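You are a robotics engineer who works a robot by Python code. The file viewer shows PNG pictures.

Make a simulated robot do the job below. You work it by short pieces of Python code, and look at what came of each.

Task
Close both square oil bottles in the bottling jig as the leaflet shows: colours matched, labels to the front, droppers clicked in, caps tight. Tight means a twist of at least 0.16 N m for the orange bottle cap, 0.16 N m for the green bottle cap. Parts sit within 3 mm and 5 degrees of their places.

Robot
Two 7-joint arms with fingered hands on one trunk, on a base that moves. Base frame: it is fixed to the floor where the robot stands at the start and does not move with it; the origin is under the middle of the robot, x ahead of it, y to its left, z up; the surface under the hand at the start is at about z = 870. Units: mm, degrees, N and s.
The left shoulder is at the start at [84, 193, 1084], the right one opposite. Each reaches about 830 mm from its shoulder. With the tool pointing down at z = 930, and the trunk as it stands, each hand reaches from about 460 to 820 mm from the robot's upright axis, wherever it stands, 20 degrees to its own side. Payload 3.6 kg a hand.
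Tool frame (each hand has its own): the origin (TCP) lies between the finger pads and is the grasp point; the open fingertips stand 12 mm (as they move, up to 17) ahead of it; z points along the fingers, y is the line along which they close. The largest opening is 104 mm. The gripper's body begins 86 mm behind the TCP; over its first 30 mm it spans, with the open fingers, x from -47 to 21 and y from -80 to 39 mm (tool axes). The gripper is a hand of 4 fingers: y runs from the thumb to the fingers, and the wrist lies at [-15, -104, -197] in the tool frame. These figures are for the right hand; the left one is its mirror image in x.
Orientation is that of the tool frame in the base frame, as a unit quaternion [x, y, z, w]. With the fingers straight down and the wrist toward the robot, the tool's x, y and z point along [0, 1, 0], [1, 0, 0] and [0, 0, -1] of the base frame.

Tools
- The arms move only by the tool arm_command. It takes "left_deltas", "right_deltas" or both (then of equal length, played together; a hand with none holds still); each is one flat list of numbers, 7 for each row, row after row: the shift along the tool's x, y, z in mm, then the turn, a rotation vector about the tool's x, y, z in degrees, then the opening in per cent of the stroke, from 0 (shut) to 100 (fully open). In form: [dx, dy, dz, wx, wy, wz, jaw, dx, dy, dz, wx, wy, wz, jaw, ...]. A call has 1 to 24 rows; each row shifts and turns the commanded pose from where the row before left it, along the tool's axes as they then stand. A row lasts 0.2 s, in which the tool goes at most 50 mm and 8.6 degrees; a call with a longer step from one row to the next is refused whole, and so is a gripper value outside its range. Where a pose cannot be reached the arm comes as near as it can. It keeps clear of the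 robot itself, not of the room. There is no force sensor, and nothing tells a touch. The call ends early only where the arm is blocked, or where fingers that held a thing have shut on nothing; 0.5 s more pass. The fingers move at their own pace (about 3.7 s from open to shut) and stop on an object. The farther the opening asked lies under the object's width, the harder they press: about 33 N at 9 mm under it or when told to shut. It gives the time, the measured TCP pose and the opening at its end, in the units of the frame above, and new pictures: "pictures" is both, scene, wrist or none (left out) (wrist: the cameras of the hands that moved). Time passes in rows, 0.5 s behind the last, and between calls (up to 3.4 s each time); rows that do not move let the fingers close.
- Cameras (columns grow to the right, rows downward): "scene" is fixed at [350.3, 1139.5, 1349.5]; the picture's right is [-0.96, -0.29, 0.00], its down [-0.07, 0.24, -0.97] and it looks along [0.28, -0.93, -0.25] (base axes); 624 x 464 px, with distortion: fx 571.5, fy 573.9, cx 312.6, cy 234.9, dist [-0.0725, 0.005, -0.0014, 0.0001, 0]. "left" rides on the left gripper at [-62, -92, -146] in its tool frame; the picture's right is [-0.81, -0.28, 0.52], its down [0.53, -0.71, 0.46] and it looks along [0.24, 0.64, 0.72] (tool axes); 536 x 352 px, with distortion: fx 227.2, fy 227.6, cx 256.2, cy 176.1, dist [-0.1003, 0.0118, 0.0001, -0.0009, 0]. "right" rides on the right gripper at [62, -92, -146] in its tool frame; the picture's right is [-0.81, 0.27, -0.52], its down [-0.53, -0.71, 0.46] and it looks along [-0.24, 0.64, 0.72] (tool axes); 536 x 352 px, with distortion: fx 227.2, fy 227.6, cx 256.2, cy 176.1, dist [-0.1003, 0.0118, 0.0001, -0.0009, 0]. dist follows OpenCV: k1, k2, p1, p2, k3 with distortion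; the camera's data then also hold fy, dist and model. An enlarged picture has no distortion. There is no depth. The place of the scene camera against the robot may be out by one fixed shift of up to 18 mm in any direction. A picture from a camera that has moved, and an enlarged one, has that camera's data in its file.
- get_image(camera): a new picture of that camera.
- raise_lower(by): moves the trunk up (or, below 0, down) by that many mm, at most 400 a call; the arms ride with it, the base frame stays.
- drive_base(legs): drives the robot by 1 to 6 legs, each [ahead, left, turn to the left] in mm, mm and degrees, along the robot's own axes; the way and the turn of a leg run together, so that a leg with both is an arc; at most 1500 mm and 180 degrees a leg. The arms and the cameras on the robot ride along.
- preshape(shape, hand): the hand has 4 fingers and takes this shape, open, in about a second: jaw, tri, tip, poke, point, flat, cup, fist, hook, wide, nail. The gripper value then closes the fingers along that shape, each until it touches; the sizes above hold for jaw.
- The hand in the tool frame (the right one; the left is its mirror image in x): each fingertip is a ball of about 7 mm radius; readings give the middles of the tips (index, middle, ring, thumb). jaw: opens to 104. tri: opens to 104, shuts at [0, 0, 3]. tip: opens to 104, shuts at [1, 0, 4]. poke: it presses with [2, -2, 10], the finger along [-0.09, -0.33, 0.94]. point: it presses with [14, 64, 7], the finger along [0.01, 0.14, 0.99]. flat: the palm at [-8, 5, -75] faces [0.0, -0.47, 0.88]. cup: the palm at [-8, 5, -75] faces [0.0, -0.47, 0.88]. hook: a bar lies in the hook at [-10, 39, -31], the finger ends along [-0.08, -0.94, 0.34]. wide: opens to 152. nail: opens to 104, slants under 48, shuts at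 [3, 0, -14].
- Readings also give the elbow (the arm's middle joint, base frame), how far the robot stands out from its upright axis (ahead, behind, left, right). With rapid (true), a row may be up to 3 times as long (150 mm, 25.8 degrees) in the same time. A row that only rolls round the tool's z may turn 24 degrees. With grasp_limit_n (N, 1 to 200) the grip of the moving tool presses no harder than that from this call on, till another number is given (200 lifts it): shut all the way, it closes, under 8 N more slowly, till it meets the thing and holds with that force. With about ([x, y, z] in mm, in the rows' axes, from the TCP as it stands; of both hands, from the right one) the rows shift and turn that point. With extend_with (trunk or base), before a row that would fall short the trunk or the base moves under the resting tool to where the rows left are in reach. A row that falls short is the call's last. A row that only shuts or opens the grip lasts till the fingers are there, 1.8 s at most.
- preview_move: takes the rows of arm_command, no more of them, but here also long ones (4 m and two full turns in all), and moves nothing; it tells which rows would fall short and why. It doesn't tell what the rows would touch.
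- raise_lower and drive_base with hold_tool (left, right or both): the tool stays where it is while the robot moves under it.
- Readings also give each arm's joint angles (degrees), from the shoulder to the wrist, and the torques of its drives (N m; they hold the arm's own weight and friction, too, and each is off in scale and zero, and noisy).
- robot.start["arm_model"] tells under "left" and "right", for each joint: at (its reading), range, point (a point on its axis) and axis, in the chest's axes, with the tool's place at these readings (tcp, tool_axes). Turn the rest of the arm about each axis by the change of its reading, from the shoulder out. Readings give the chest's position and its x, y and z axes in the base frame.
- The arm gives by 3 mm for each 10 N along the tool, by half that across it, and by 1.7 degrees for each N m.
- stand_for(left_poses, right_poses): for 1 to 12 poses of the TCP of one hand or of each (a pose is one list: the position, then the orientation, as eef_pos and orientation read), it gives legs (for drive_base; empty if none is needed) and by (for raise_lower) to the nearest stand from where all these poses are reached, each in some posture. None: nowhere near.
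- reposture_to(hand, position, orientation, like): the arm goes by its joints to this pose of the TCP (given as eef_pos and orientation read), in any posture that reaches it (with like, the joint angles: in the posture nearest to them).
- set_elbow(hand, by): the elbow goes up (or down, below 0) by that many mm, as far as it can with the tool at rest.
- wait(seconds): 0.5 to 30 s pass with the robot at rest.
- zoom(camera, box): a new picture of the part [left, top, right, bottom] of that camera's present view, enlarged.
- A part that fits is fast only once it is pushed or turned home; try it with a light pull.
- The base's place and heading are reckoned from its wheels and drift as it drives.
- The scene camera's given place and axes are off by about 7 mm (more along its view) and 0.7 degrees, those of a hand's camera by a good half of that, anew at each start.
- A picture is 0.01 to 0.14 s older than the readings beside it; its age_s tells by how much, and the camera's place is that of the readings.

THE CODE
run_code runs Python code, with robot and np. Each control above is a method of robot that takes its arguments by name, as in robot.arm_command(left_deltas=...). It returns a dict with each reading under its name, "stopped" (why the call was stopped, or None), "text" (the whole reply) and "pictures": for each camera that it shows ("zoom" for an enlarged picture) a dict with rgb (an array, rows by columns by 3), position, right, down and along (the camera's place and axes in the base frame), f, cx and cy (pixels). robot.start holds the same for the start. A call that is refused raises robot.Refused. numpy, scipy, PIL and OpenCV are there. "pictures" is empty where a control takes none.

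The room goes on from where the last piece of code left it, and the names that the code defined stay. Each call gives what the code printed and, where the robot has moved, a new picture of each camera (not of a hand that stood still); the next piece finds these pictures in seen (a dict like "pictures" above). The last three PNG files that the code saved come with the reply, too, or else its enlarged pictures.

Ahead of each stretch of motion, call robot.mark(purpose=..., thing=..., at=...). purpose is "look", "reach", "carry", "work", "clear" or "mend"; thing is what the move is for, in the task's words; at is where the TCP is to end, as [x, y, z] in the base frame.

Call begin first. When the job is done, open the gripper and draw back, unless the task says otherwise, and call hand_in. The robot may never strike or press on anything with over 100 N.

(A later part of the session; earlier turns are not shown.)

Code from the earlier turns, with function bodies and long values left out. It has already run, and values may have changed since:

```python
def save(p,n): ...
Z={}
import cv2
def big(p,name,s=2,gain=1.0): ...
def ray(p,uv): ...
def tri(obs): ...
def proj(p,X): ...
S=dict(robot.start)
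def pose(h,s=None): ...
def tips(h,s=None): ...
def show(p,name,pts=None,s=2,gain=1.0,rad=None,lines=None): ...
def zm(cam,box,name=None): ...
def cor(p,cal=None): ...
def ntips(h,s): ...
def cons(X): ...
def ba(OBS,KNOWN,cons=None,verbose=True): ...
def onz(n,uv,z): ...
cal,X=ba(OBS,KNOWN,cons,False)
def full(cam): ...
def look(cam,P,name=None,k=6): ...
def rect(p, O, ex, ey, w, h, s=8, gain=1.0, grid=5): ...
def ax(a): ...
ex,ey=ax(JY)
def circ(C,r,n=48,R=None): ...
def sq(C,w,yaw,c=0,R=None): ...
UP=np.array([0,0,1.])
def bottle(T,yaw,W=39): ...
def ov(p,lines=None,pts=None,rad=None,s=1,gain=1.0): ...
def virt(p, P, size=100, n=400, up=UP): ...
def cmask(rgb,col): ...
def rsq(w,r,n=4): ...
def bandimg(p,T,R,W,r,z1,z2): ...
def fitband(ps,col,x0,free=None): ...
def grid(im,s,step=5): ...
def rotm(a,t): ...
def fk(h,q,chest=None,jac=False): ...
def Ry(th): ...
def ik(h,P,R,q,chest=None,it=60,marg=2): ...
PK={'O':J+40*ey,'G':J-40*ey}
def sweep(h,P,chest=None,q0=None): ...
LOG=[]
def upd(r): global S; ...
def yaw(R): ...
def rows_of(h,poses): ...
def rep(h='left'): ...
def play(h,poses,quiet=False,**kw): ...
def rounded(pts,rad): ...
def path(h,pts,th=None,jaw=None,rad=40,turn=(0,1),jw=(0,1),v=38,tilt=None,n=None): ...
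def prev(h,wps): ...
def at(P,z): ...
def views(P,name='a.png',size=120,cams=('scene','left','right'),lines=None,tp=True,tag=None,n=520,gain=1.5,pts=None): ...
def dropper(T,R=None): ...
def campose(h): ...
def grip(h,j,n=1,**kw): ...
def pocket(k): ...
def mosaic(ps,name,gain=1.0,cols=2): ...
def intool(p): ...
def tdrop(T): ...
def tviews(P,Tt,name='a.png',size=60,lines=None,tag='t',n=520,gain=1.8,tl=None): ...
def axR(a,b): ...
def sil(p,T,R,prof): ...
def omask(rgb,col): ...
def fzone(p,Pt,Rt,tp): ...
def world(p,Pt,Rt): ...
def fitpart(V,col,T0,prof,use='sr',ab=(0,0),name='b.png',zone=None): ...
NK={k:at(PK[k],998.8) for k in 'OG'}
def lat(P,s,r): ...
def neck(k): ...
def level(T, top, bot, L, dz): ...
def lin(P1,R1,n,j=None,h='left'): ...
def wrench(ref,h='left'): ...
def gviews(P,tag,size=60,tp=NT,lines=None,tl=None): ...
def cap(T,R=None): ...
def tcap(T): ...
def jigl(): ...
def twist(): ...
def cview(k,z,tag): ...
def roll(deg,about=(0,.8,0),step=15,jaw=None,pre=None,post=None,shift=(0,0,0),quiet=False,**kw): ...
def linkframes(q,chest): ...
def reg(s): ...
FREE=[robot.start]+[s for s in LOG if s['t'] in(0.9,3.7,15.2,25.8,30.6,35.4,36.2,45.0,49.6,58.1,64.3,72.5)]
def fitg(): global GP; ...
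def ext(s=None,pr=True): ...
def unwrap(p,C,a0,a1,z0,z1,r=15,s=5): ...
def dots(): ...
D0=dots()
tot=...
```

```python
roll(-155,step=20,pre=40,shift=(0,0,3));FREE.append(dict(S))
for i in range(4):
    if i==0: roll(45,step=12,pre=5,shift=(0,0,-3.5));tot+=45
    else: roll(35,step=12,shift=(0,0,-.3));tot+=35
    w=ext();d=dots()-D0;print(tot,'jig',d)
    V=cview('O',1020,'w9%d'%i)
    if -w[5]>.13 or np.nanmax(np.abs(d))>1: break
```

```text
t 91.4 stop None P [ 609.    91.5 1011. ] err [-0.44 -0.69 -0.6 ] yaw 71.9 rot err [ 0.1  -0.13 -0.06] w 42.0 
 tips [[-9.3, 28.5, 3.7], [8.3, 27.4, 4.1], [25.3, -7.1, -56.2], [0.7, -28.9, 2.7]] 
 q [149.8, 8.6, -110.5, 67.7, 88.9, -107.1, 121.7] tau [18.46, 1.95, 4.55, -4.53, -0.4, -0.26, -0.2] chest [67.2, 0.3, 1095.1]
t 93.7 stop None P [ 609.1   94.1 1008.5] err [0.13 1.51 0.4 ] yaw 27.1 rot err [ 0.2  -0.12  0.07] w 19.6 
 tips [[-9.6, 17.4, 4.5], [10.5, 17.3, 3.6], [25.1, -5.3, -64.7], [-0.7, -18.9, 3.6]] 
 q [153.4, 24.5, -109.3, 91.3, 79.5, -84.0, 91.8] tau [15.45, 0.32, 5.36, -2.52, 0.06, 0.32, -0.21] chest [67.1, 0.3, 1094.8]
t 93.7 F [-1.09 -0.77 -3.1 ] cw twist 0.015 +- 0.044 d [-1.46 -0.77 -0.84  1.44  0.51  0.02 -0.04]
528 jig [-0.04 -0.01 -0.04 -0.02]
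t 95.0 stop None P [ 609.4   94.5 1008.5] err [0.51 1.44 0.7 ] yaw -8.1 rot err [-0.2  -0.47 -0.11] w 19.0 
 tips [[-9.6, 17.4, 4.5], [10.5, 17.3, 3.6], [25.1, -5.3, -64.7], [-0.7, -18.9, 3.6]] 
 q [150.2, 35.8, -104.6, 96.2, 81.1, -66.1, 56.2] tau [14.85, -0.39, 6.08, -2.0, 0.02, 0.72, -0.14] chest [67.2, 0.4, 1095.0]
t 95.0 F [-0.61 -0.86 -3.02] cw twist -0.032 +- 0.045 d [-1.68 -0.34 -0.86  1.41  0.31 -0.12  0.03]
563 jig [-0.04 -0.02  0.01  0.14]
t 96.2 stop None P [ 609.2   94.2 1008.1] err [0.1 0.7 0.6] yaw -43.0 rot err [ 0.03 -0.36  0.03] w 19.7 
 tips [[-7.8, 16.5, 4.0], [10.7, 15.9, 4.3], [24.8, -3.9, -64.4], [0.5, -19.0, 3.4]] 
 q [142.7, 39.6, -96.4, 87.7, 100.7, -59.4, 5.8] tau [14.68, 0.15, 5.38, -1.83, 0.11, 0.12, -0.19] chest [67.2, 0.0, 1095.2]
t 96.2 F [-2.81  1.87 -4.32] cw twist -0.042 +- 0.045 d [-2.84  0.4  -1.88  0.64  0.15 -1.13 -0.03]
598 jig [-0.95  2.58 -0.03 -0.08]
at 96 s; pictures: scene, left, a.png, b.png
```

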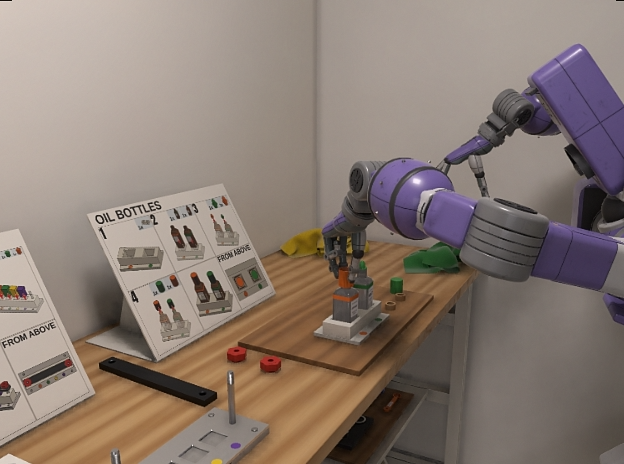

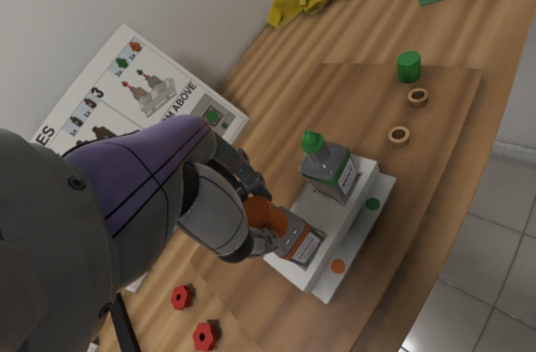

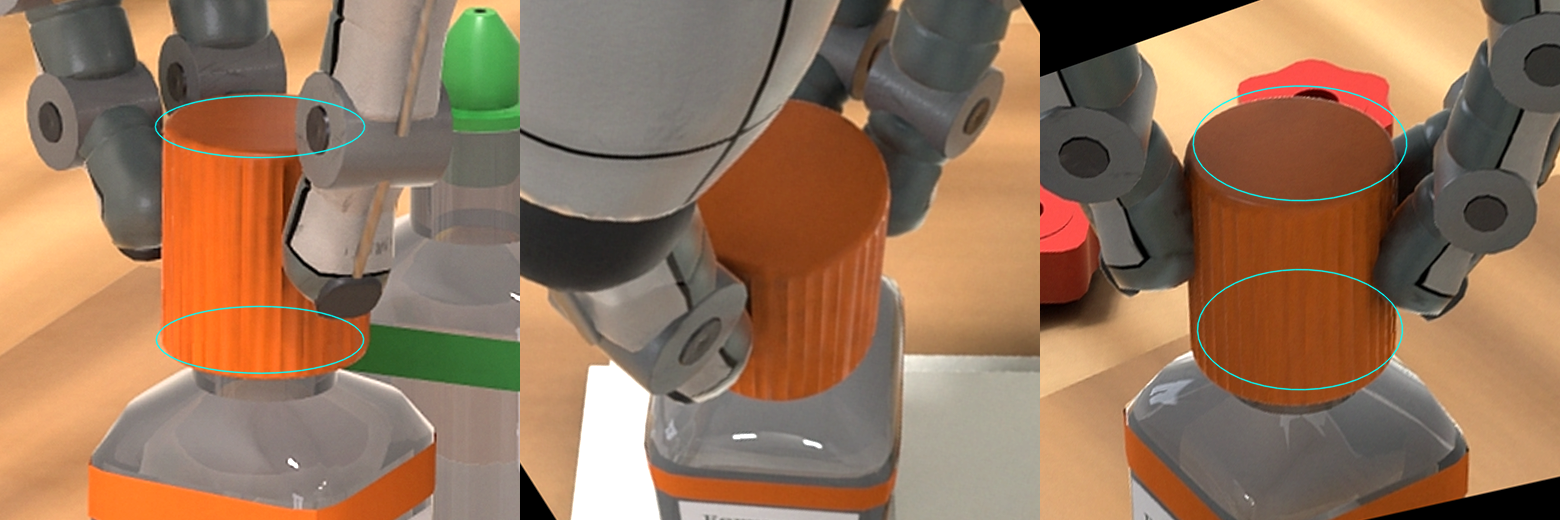

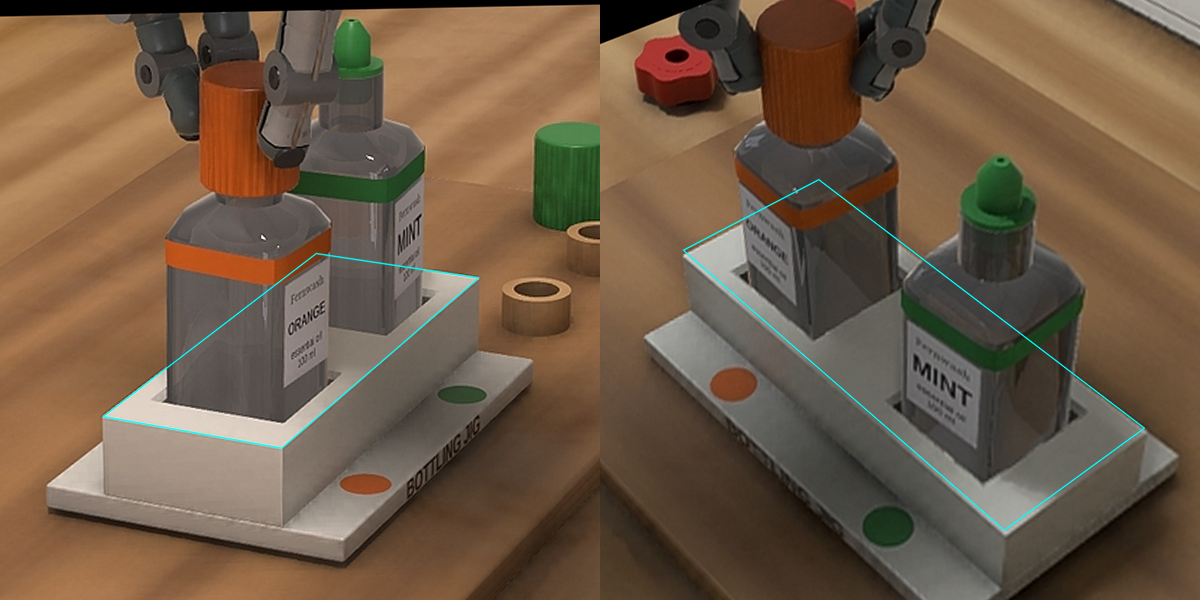

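```python
def dots():
    out=[]
    for k in 'OG':
        p=look('scene',X['dot'+k],None,9);a=rect(p,X['dot'+k],[1,0,0],[0,1,0],36,36,8,1,0)['rgb']
        h=cv2.cvtColor(a,cv2.COLOR_RGB2HSV).astype(float)
        m=((h[...,0]>40)&(h[...,0]<85)&(h[...,1]>80)) if k=='G' else ((h[...,0]<12)&(h[...,1]>160)&(h[...,2]>75))
        n,l,st,c=cv2.connectedComponentsWithStats(m.astype(np.uint8))
        out.append((c[1+np.argmax(st[1:,4])]-143.5)/8 if n>1 else [np.nan]*2)
    return np.array(out).ravel()
print(dots()-D0)
roll(40,step=12,shift=(0,0,-.3));tot+=40
w=ext();d=dots()-D0;print(tot,'jig',d)
V=cview('O',1019,'w10')
```

```text
[-0.06 -0.01 -0.06 -0.07]
t 97.5 stop None P [ 608.8   93.9 1008.2] err [-0.79  0.16  1.  ] yaw -82.7 rot err [ 0.02 -0.34  0.34] w 19.7 
 tips [[-7.8, 16.5, 4.0], [10.7, 15.9, 4.3], [24.8, -3.9, -64.4], [1.5, -19.7, 2.8]] 
 q [133.8, 31.4, -84.8, 64.4, 120.9, -78.2, -48.6] tau [17.35, 0.23, 4.46, -0.81, 0.17, -0.09, -0.19] chest [67.1, 0.1, 1095.4]
t 97.5 F [-3.02  1.6  -4.09] cw twist 0.084 +- 0.043 d [-2.44 -0.15 -1.73  0.12 -0.17 -1.06 -0.03]
638 jig [-3.15  0.66 -0.08 -0.05]
at 97 s; pictures: scene, left, a.png, b.png
```

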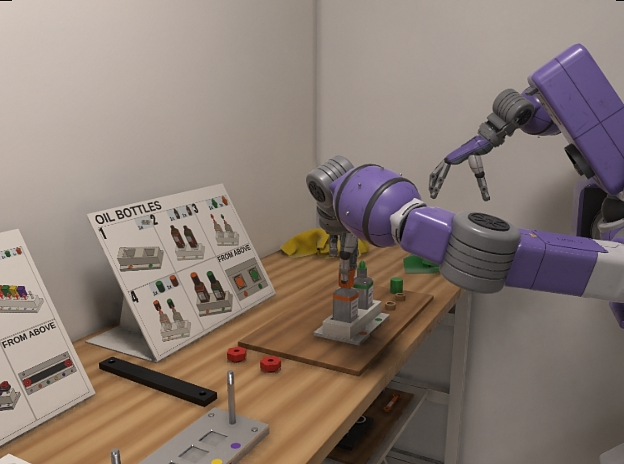

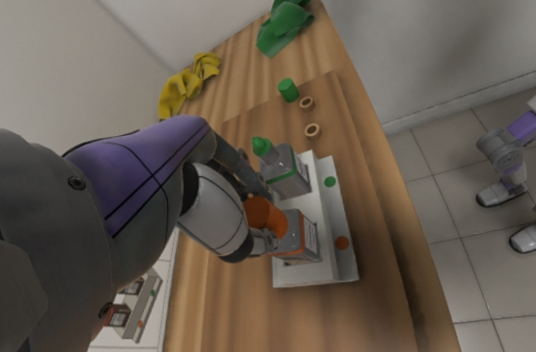

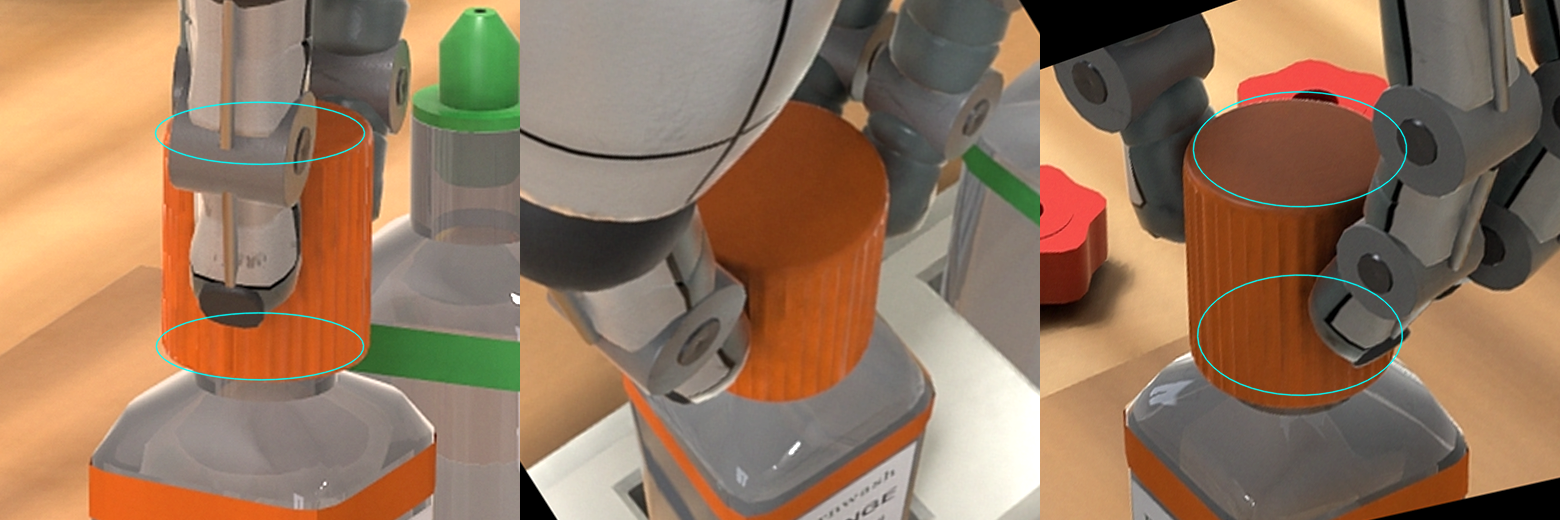

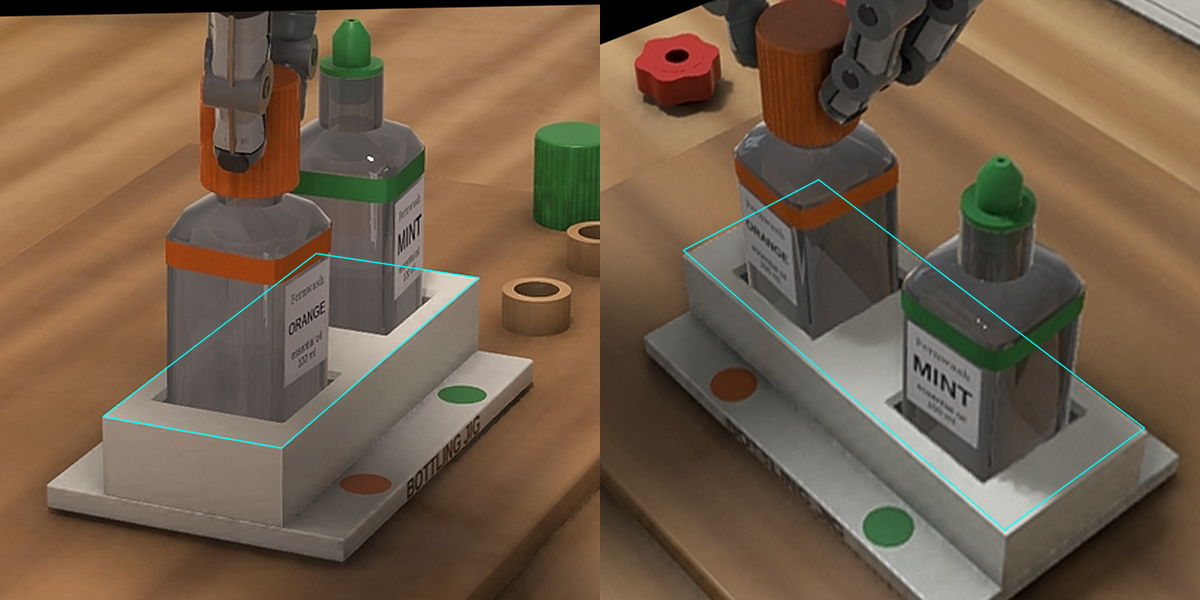

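```python
def dots():
    out=[]
    for k in 'OG':
        p=look('scene',X['dot'+k],None,9);a=rect(p,X['dot'+k],[1,0,0],[0,1,0],36,36,8,1,0)['rgb']
        h=cv2.cvtColor(cv2.GaussianBlur(a,(0,0),2),cv2.COLOR_RGB2HSV).astype(float)
        m=((h[...,0]>40)&(h[...,0]<85)&(h[...,1]>80)) if k=='G' else ((h[...,0]<11)&(h[...,1]>120))
        n,l,st,c=cv2.connectedComponentsWithStats(m.astype(np.uint8))
        out.append((c[l[144,144]]-143.5)/8 if l[144,144]>0 else [99]*2)
    return np.array(out).ravel()
print(dots()-D0)
roll(-155,step=20,pre=40,shift=(0,0,3));FREE.append(dict(S))
for i in range(4):
    if i==0: roll(45,step=12,pre=5,shift=(0,0,-3.5));tot+=45
    else: roll(36,step=12,shift=(0,0,-.3));tot+=36
    w=ext();d=dots()-D0;print(tot,'jig',d)
    V=cview('O',1018.5,'w11%d'%i)
    if -w[5]>.13 or np.nanmax(np.abs(d[2:]))>1: break
```

```text
[-0.09 -0.01 -0.07 -0.05]
t 101.0 stop None P [ 609.3   92.4 1008.6] err [-0.14  0.21 -1.6 ] yaw 71.9 rot err [ 0.21 -0.15 -0.06] w 41.6 
 tips [[-8.8, 27.7, 3.7], [9.7, 28.1, 4.0], [25.3, -7.0, -55.1], [-0.5, -28.5, 3.1]] 
 q [149.9, 8.7, -111.1, 68.0, 89.2, -106.7, 121.8] tau [18.25, 1.88, 4.92, -4.43, -0.41, 0.0, -0.18] chest [67.1, 0.3, 1095.4]
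t 103.2 stop None P [ 608.4   93.4 1007.5] err [-0.57  0.81  0.8 ] yaw 27.1 rot err [ 0.33 -0.34  0.07] w 21.4 
 tips [[-8.7, 16.7, 3.9], [8.9, 17.4, 3.1], [24.7, -5.0, -64.4], [-0.8, -18.6, 1.9]] 
 q [153.1, 24.5, -109.2, 91.5, 79.1, -84.2, 92.1] tau [14.89, 0.82, 5.33, -2.46, 0.04, 0.35, -0.24] chest [67.1, 0.3, 1095.0]
t 103.2 F [-0.66 -0.59 -3.77] cw twist 0.057 +- 0.044 d [-2.03 -0.27 -0.88  1.47  0.49  0.06 -0.07]
683 jig [-0.04 -0.03 -0.07 -0.02]
t 104.4 stop None P [ 609.2   93.6 1007.8] err [0.31 0.52 1.4 ] yaw -8.8 rot err [ 0.37 -0.44  0.24] w 21.5 
 tips [[-8.9, 18.2, 3.4], [8.9, 17.4, 3.1], [24.7, -5.0, -64.4], [-1.7, -18.8, 1.9]] 
 q [150.0, 35.7, -104.5, 96.2, 81.0, -66.2, 55.4] tau [15.16, -0.87, 6.48, -1.72, 0.11, 0.85, -0.26] chest [68.9, -0.3, 1093.7]
t 104.4 F [-1.24 -1.16 -2.38] cw twist 0.137 +- 0.044 d [-1.4  -0.85 -0.47  1.67  0.4   0.01 -0.1 ]
719 jig [-0.07 -0.08 -0.01  0.13]
at 104 s; pictures: scene, left, a.png, b.png
```

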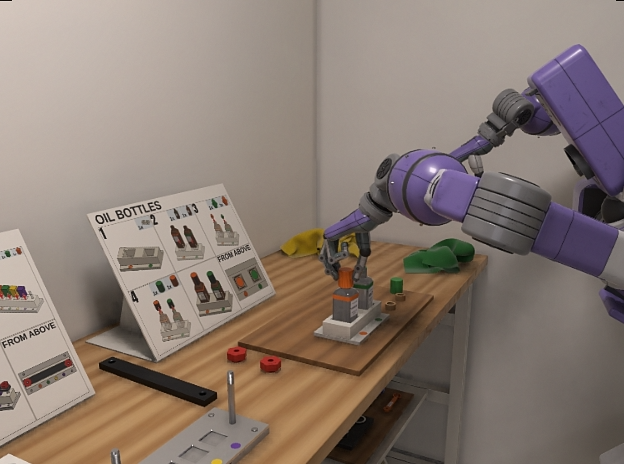

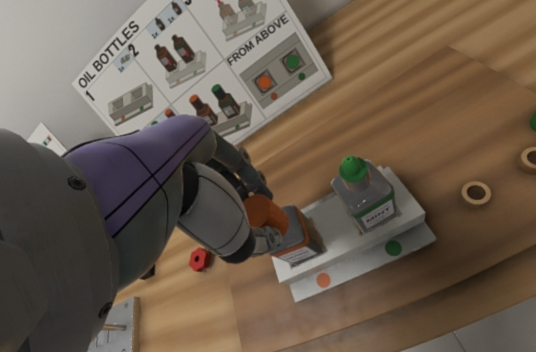

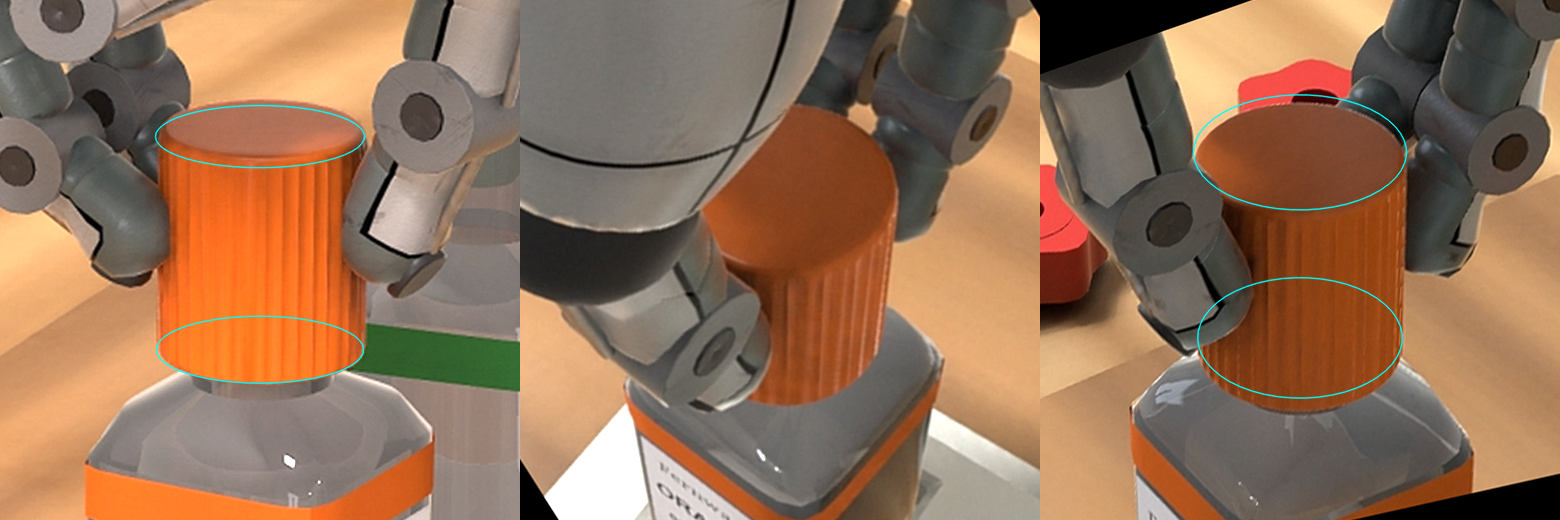

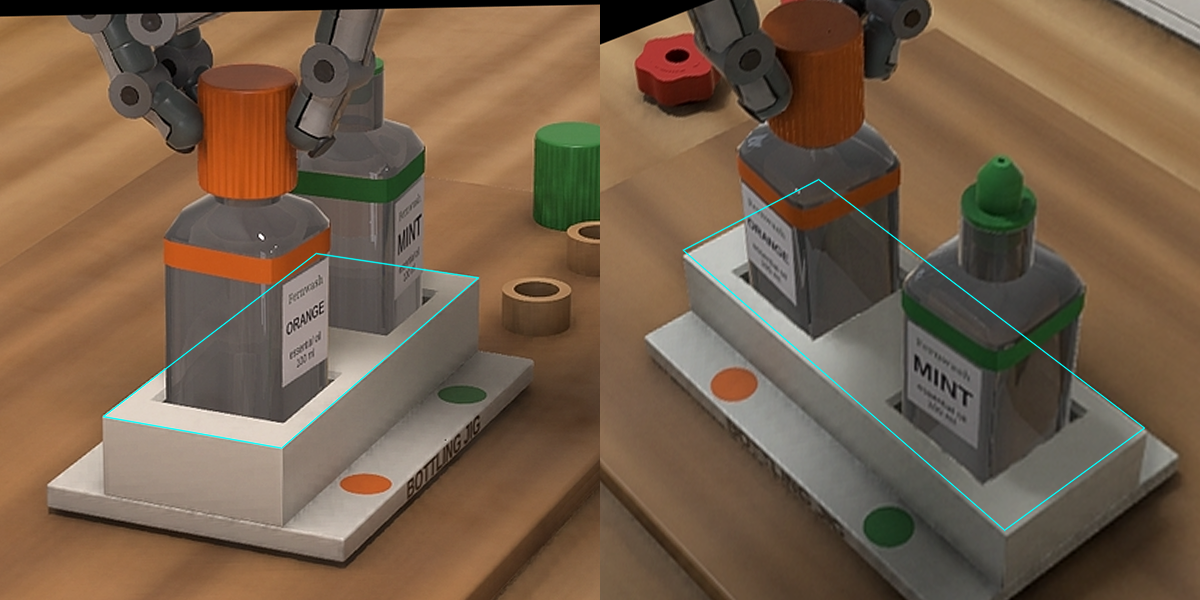

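```python
roll(14,step=7);tot+=14
w=ext();d=dots()-D0;print(tot,'jig',d)
V=cview('O',1018.5,'w12')
mosaic([unwrap(intool(Z['l'+t]),(.3,.6),150,290,-8,22) for t in('w110','w111','w12')]+[unwrap(Z['s'+t],NK['O']+lat(NK['O'],.3,0),35,175,1016,987) for t in('w110','w111','w12')],'c.png',cols=1)
```

```text
t 105.5 stop None P [ 609.8   94.9 1005.7] err [ 0.85  1.64 -0.7 ] yaw -22.4 rot err [-0.19 -0.13  0.57] w 21.6 
 tips [[-8.9, 18.2, 3.4], [8.9, 16.2, 2.7], [24.7, -5.0, -66.2], [-3.1, -18.7, 1.5]] 
 q [147.7, 38.4, -102.2, 93.9, 87.8, -60.7, 36.7] tau [14.87, -1.22, 6.24, -0.79, 0.25, 1.13, -0.22] chest [68.8, -0.4, 1094.1]
t 105.5 F [-0.76 -2.34 -3.81] cw twist 0.136 +- 0.045 d [-1.94 -0.96 -0.91  2.31  0.43  0.06 -0.05]
733 jig [-0.09 -0.06 99.09 98.84]
at 105 s; pictures: scene, left, a.png, b.png, c.png
```

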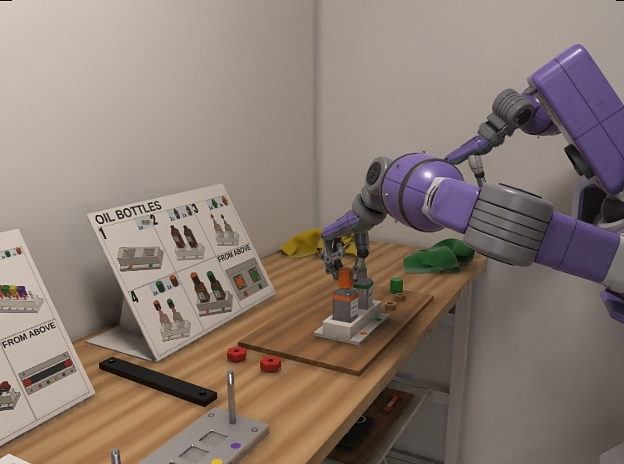

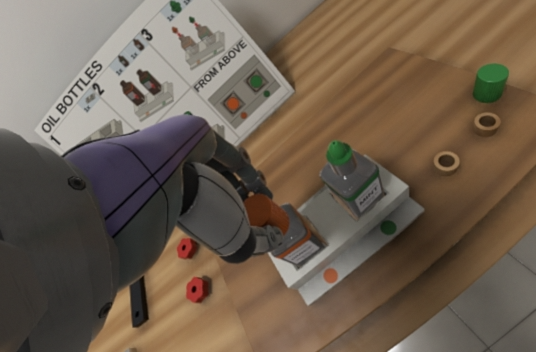

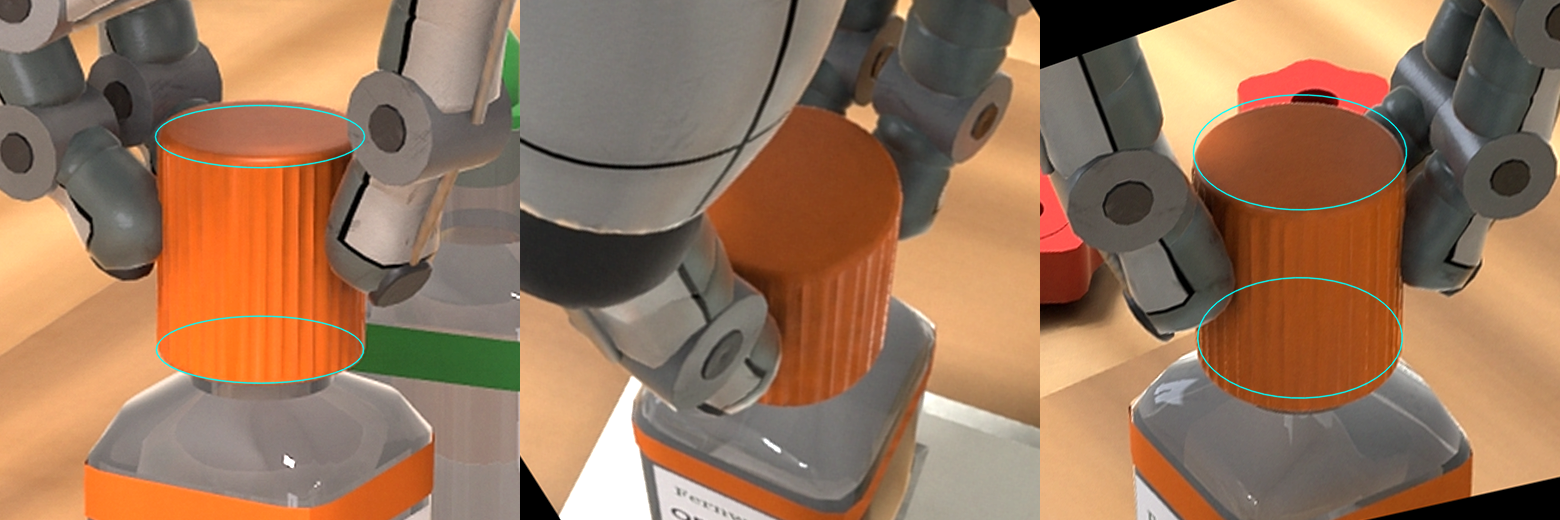

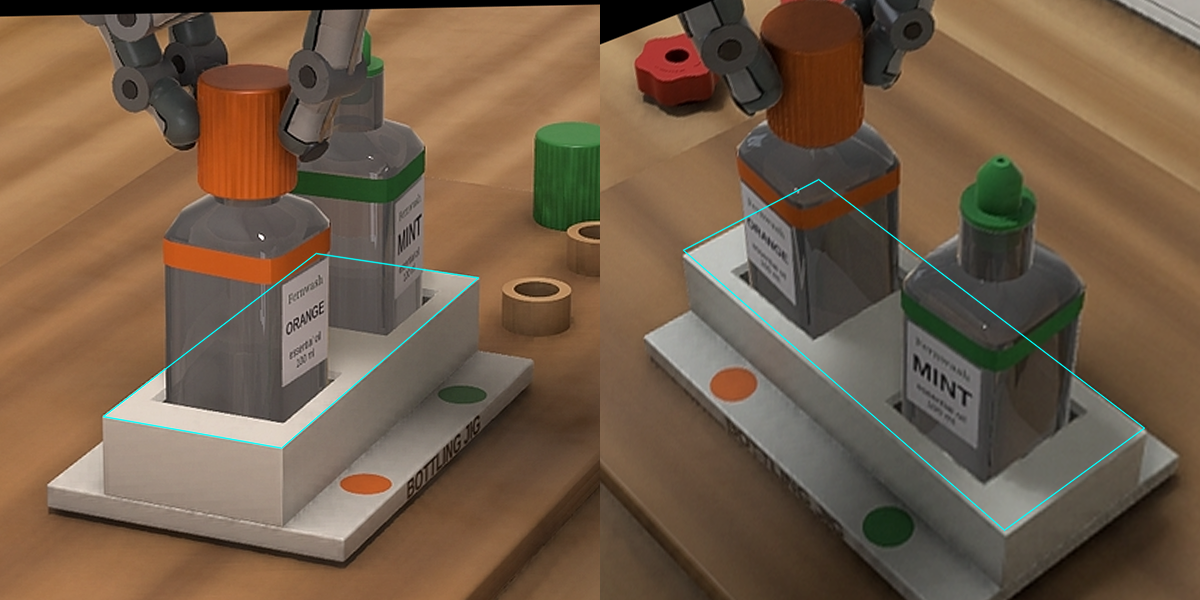

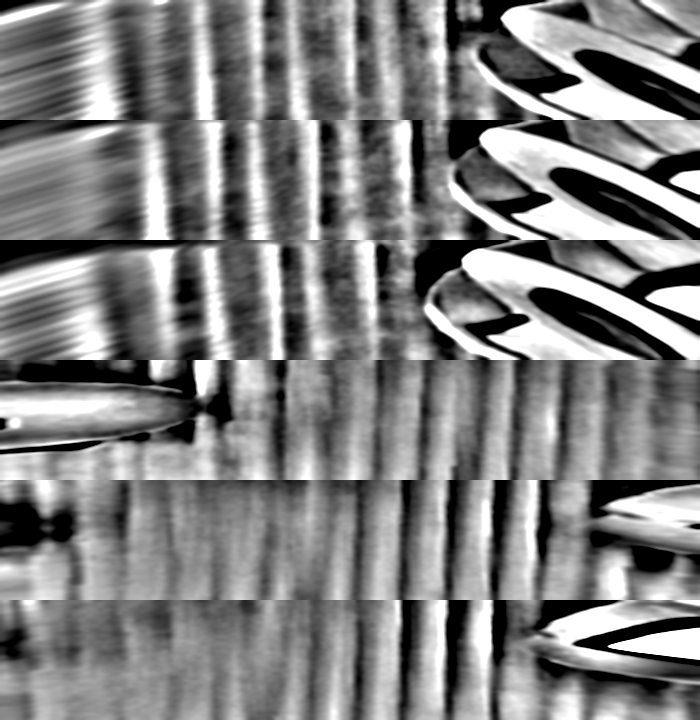

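```python
roll(24,step=7,grasp_limit_n=27);tot+=24
w=ext()
V=cview('O',1018.3,'w13')
mosaic([unwrap(intool(Z['l'+t]),(.3,.6),150,290,-8,22) for t in('w111','w12','w13')]+[unwrap(Z['s'+t],NK['O']+lat(NK['O'],.3,0),35,175,1016,987) for t in('w111','w12','w13')],'c.png',cols=1)
```

```text
t 107.0 stop None P [ 611.5   94.8 1006.7] err [2.36 1.26 0.3 ] yaw -45.8 rot err [-0.11 -0.66  1.16] w 19.4 
 tips [[-10.2, 17.7, 4.0], [9.7, 14.3, 3.6], [24.7, -5.0, -66.2], [-5.8, -17.9, 2.1]] 
 q [141.7, 39.6, -95.6, 86.3, 102.5, -59.5, 1.1] tau [15.4, -2.61, 5.7, 1.05, 0.75, 0.4, -0.29] chest [67.4, 0.6, 1094.2]
t 107.0 F [-4.42 -2.09 -4.92] cw twist 0.275 +- 0.046 d [-2.29 -2.38 -1.56  3.39  0.77 -0.86 -0.13]
at 107 s; pictures: scene, left, a.png, b.png, c.png
```

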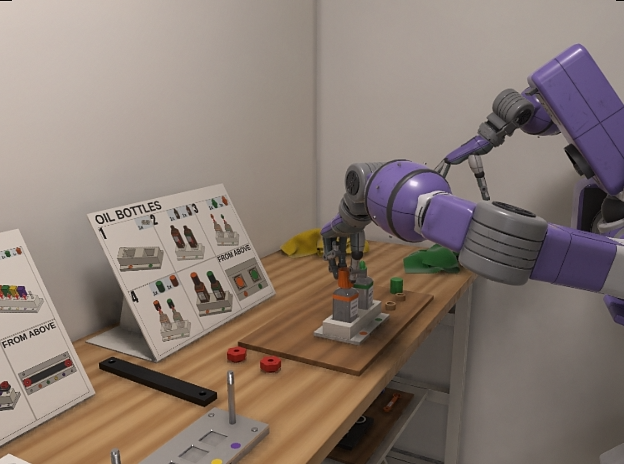

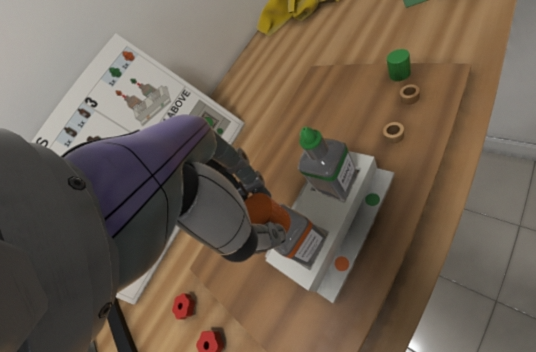

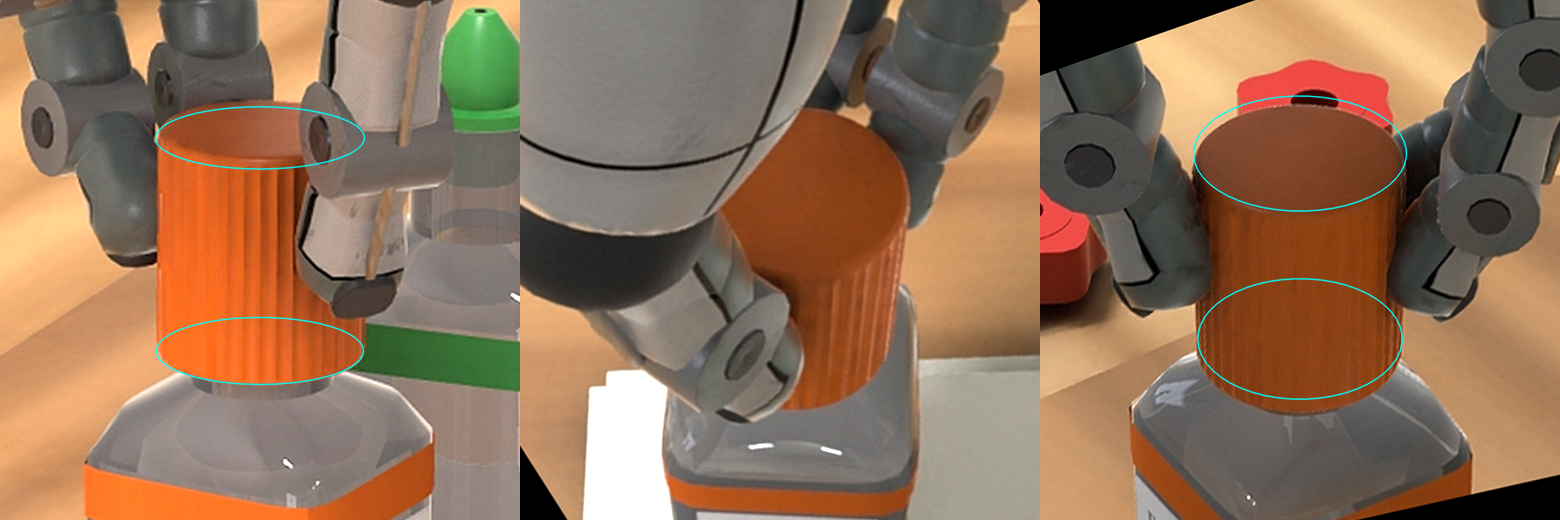

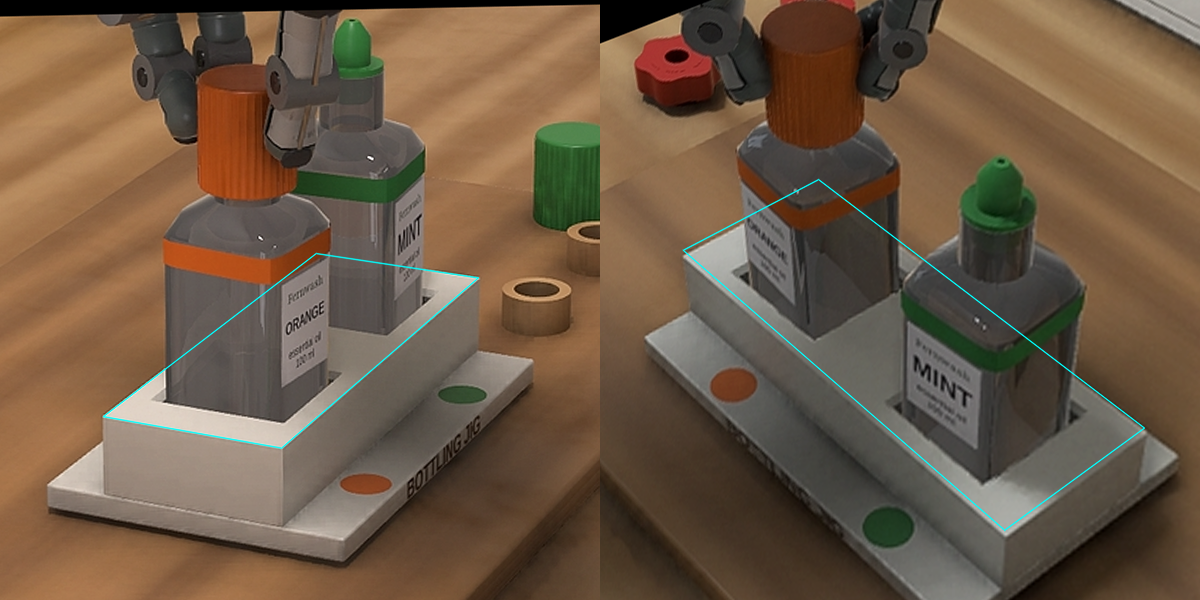

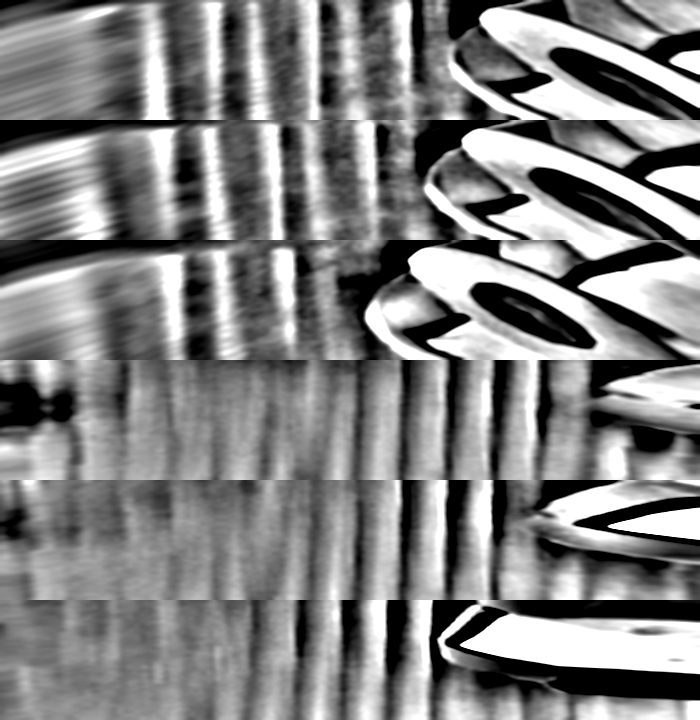

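```python
for i in range(2): upd(robot.wait(seconds=.5));ext()
def byaw(k,tag,cams=('scene','right','left')):
    ims=[];P=at(NK[k],998.8-36.8)
    for c in cams:
        p=look(c,P,c[0]+'y'+tag,{'scene':8,'right':6,'left':3}[c]);ims.append(rect(p,at(PK[k],962),-ey,-ex,60,60,8,1.6))
    return ims
mosaic(byaw('O','1'),'a.png',cols=3)
```

```text
t 107.5 F [-3.26 -2.61 -5.06] cw twist 0.314 +- 0.046 d [-2.8  -1.98 -1.3   3.17  0.71 -0.6  -0.16]
t 108.0 F [-2.84 -2.27 -5.1 ] cw twist 0.303 +- 0.046 d [-2.77 -1.88 -1.46  2.71  0.63 -0.6  -0.17]
at 108 s; pictures: scene, a.png
```

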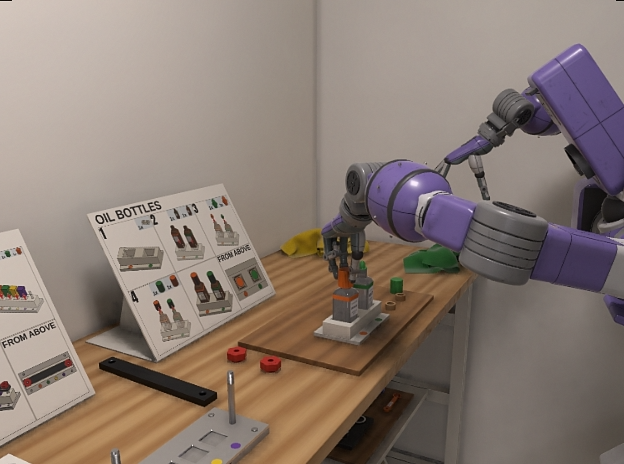

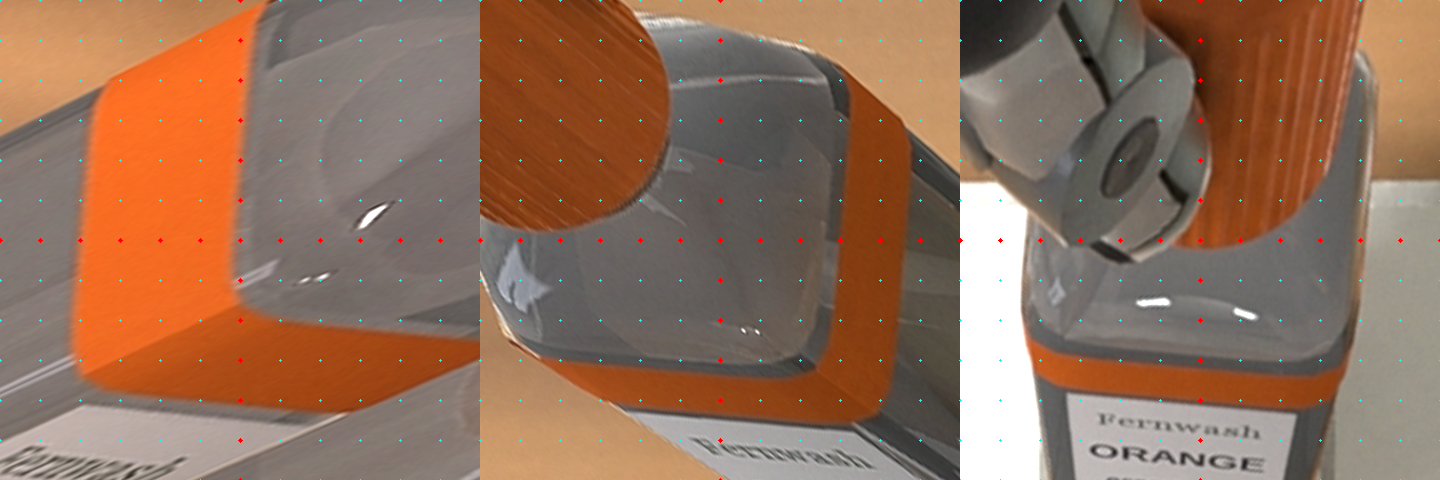

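```python
roll(-15,step=7,shift=(0,0,1.5));ext()
mosaic(byaw('O','2'),'c.png',cols=3)
V=tviews(NK['O'],None,size=75,lines=cap(at(NK['O'],1018.3)),tl=[],tag='w14')
```

```text
t 109.2 stop None P [ 608.2   92.7 1007.2] err [-0.8  -0.67 -0.7 ] yaw -31.3 rot err [-0.04 -0.16  0.67] w 19.2 
 tips [[-10.4, 16.3, 4.0], [8.7, 17.8, 4.1], [24.7, -5.0, -66.2], [1.5, -17.2, 2.7]] 
 q [145.1, 39.3, -99.3, 91.8, 92.5, -59.3, 23.8] tau [16.78, 0.57, 5.86, -3.06, -0.45, 0.91, -0.41] chest [67.1, -1.0, 1095.2]
t 109.2 F [ 1.1   1.71 -1.73] cw twist 0.199 +- 0.045 d [-0.3   0.83 -1.38 -0.26 -0.33 -0.26 -0.24]
at 109 s; pictures: scene, left, c.png, a.png
```

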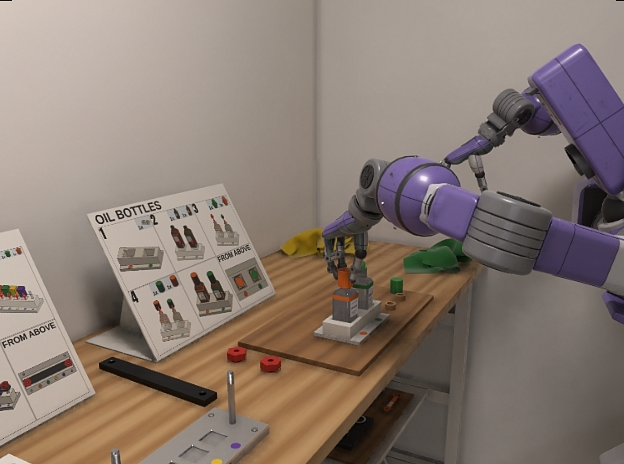

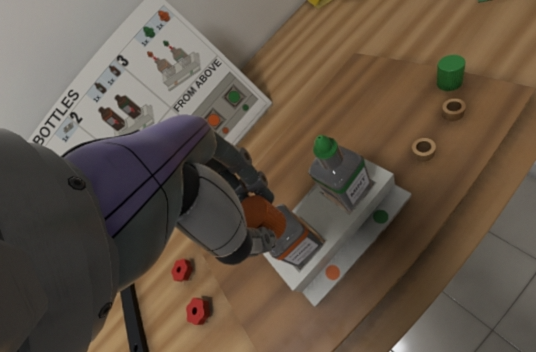

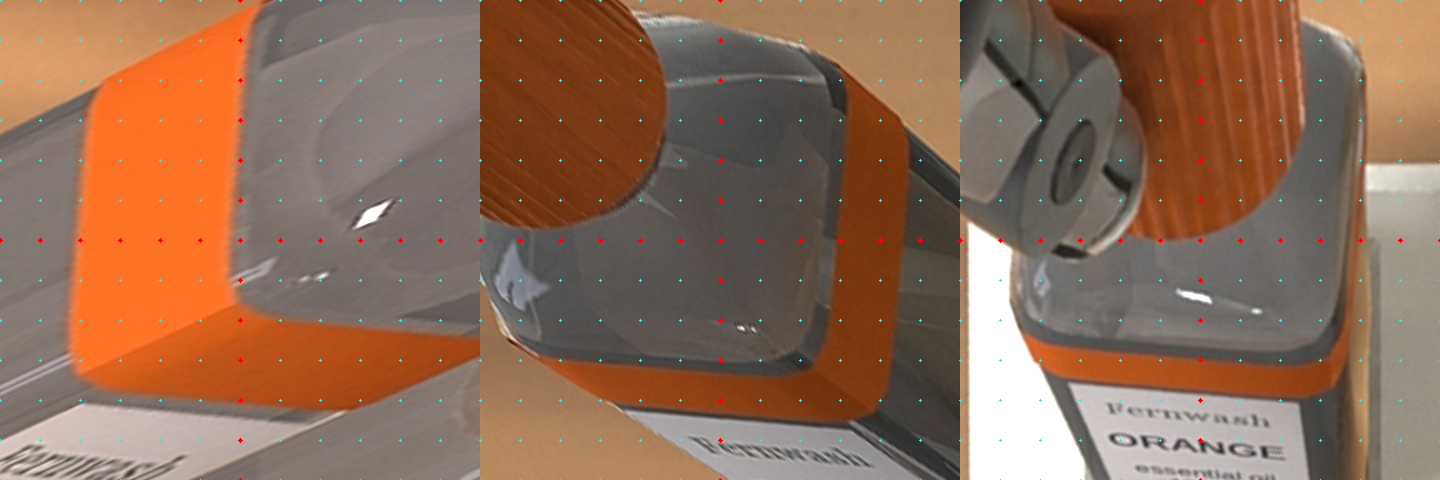

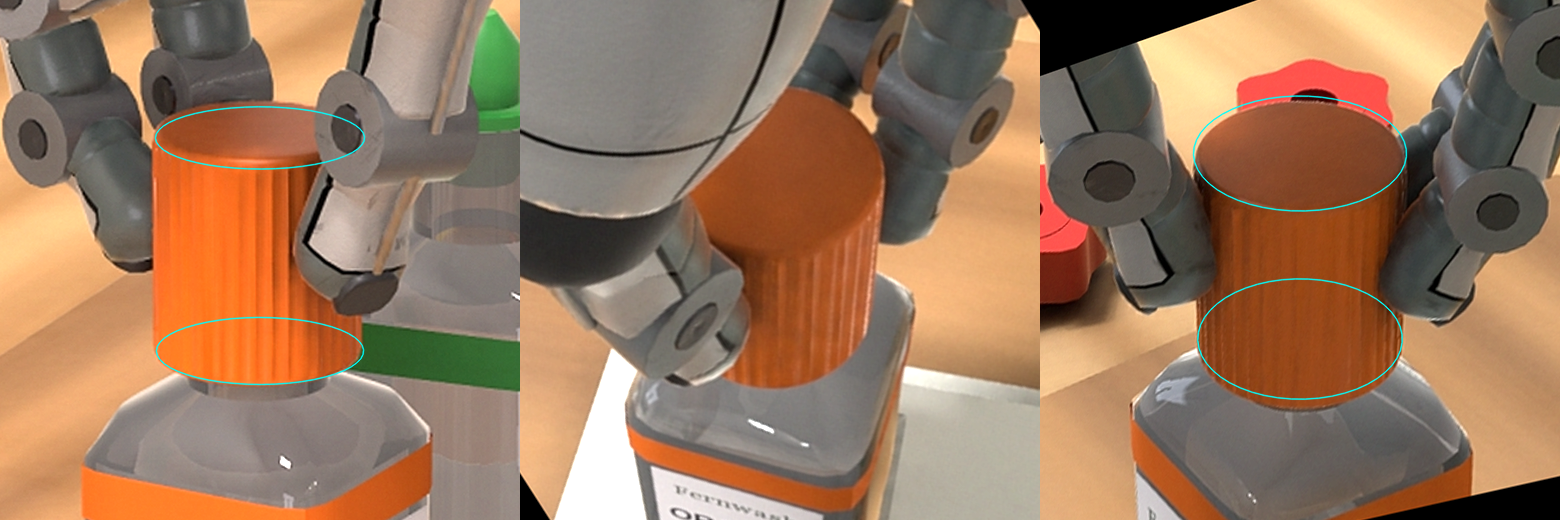

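```python
fitg()
def ext6(ss,pm=.3):
    A=[];b=[];sg=np.array([.35,.4,.22,.27,.05,.08,.03])
    for s in ss:
        d=np.array(s['left_joint torques'])-reg(s)@GP;_,Rt,Jm,_=fk('left',s['left_joint angles'],None,True);Jm=Jm.copy();Jm[:3]/=1000
        Jt=np.r_[Rt.T@Jm[:3],Rt.T@Jm[3:]];A.append(Jt.T/sg[:,None]);b.append(d/sg)
    B=np.concatenate(A+[np.diag(1/np.array([10,10,20,pm,pm,2]))]);w=np.linalg.lstsq(B,np.concatenate(b+[np.zeros(6)]),rcond=None)[0]
    print([s['t'] for s in ss],'tool F,M',w,'sd',np.sqrt(np.diag(np.linalg.inv(B.T@B))))
T=lambda *ts:[s for s in LOG if s['t'] in ts]
ext6(T(76.5,86.7,96.2));ext6(T(75.3,85.5,95.0));ext6(T(103.2));ext6(T(104.4));ext6(T(105.5));ext6(T(107.0,107.5,108.0));ext6(T(109.2))
mosaic([unwrap(Z['s'+t],NK['O']+lat(NK['O'],o,0),35,175,1016,987) for t,o in(('w12',.3),('w13',.2),('w14',-.4))],'c.png',cols=1)
```

```text
res [0.27 0.43 0.23 0.26 0.04 0.08 0.03]
[76.5, 86.7, 96.2] tool F,M [-1.38 -1.67  3.49  0.37  0.06 -0.03] sd [0.5  0.77 0.35 0.17 0.1  0.07]
[75.3, 85.5, 95.0] tool F,M [-1.21 -1.95  3.56 -0.35  0.09 -0.09] sd [0.44 0.77 0.34 0.17 0.09 0.06]
[103.2] tool F,M [ 0.89 -2.15  4.07 -0.33 -0.21  0.14] sd [1.05 0.75 0.56 0.17 0.21 0.11]
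[104.4] tool F,M [-1.93 -2.52  2.67 -0.37  0.17  0.01] sd [0.72 1.06 0.56 0.22 0.15 0.09]
[105.5] tool F,M [-3.37 -2.12  4.34 -0.57  0.26 -0.05] sd [0.63 1.11 0.56 0.23 0.14 0.09]
[107.0, 107.5, 108.0] tool F,M [-6.96 -2.39  5.08 -0.29  0.67 -0.1 ] sd [0.51 0.77 0.35 0.17 0.1  0.07]
[109.2] tool F,M [ 2.11 -0.42  1.93 -0.11 -0.02  0.2 ] sd [0.64 1.12 0.55 0.24 0.13 0.09]
at 109 s; pictures: c.png
```

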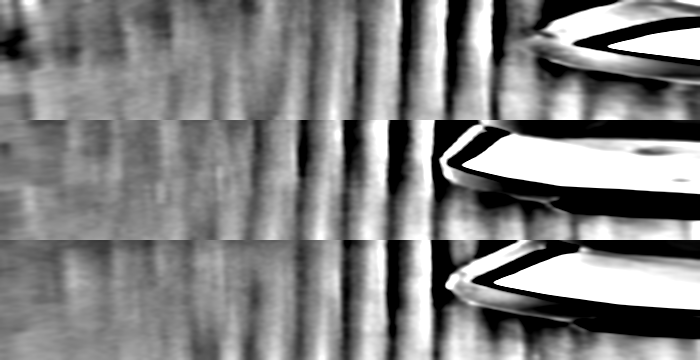

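```python
roll(-11,step=7);ext();ext6([S])
mosaic(byaw('O','3'),'c.png',cols=3)
V=tviews(NK['O'],None,size=75,lines=cap(at(NK['O'],1018.3)),tl=[],tag='w15')
```

```text
t 110.4 stop None P [ 608.1   92.2 1007.3] err [-0.84 -1.04 -0.6 ] yaw -20.8 rot err [-0.12 -0.22  0.22] w 19.1 
 tips [[-10.2, 14.9, 3.8], [7.7, 18.8, 3.6], [24.7, -5.0, -66.2], [5.3, -17.6, 1.9]] 
 q [148.1, 38.0, -102.8, 94.7, 86.5, -61.0, 39.7] tau [17.74, 2.05, 5.65, -4.82, -0.71, -0.27, -0.37] chest [67.5, -1.4, 1095.4]
t 110.4 F [-1.59  6.63  1.11] cw twist -0.046 +- 0.045 d [ 1.08  2.22 -1.49 -1.6  -0.51 -1.31 -0.2 ]
[110.4] tool F,M [ 5.59 -2.57 -1.47  0.34  0.02 -0.03] sd [0.64 1.11 0.56 0.23 0.14 0.09]
at 110 s; pictures: scene, left, c.png, a.png
```

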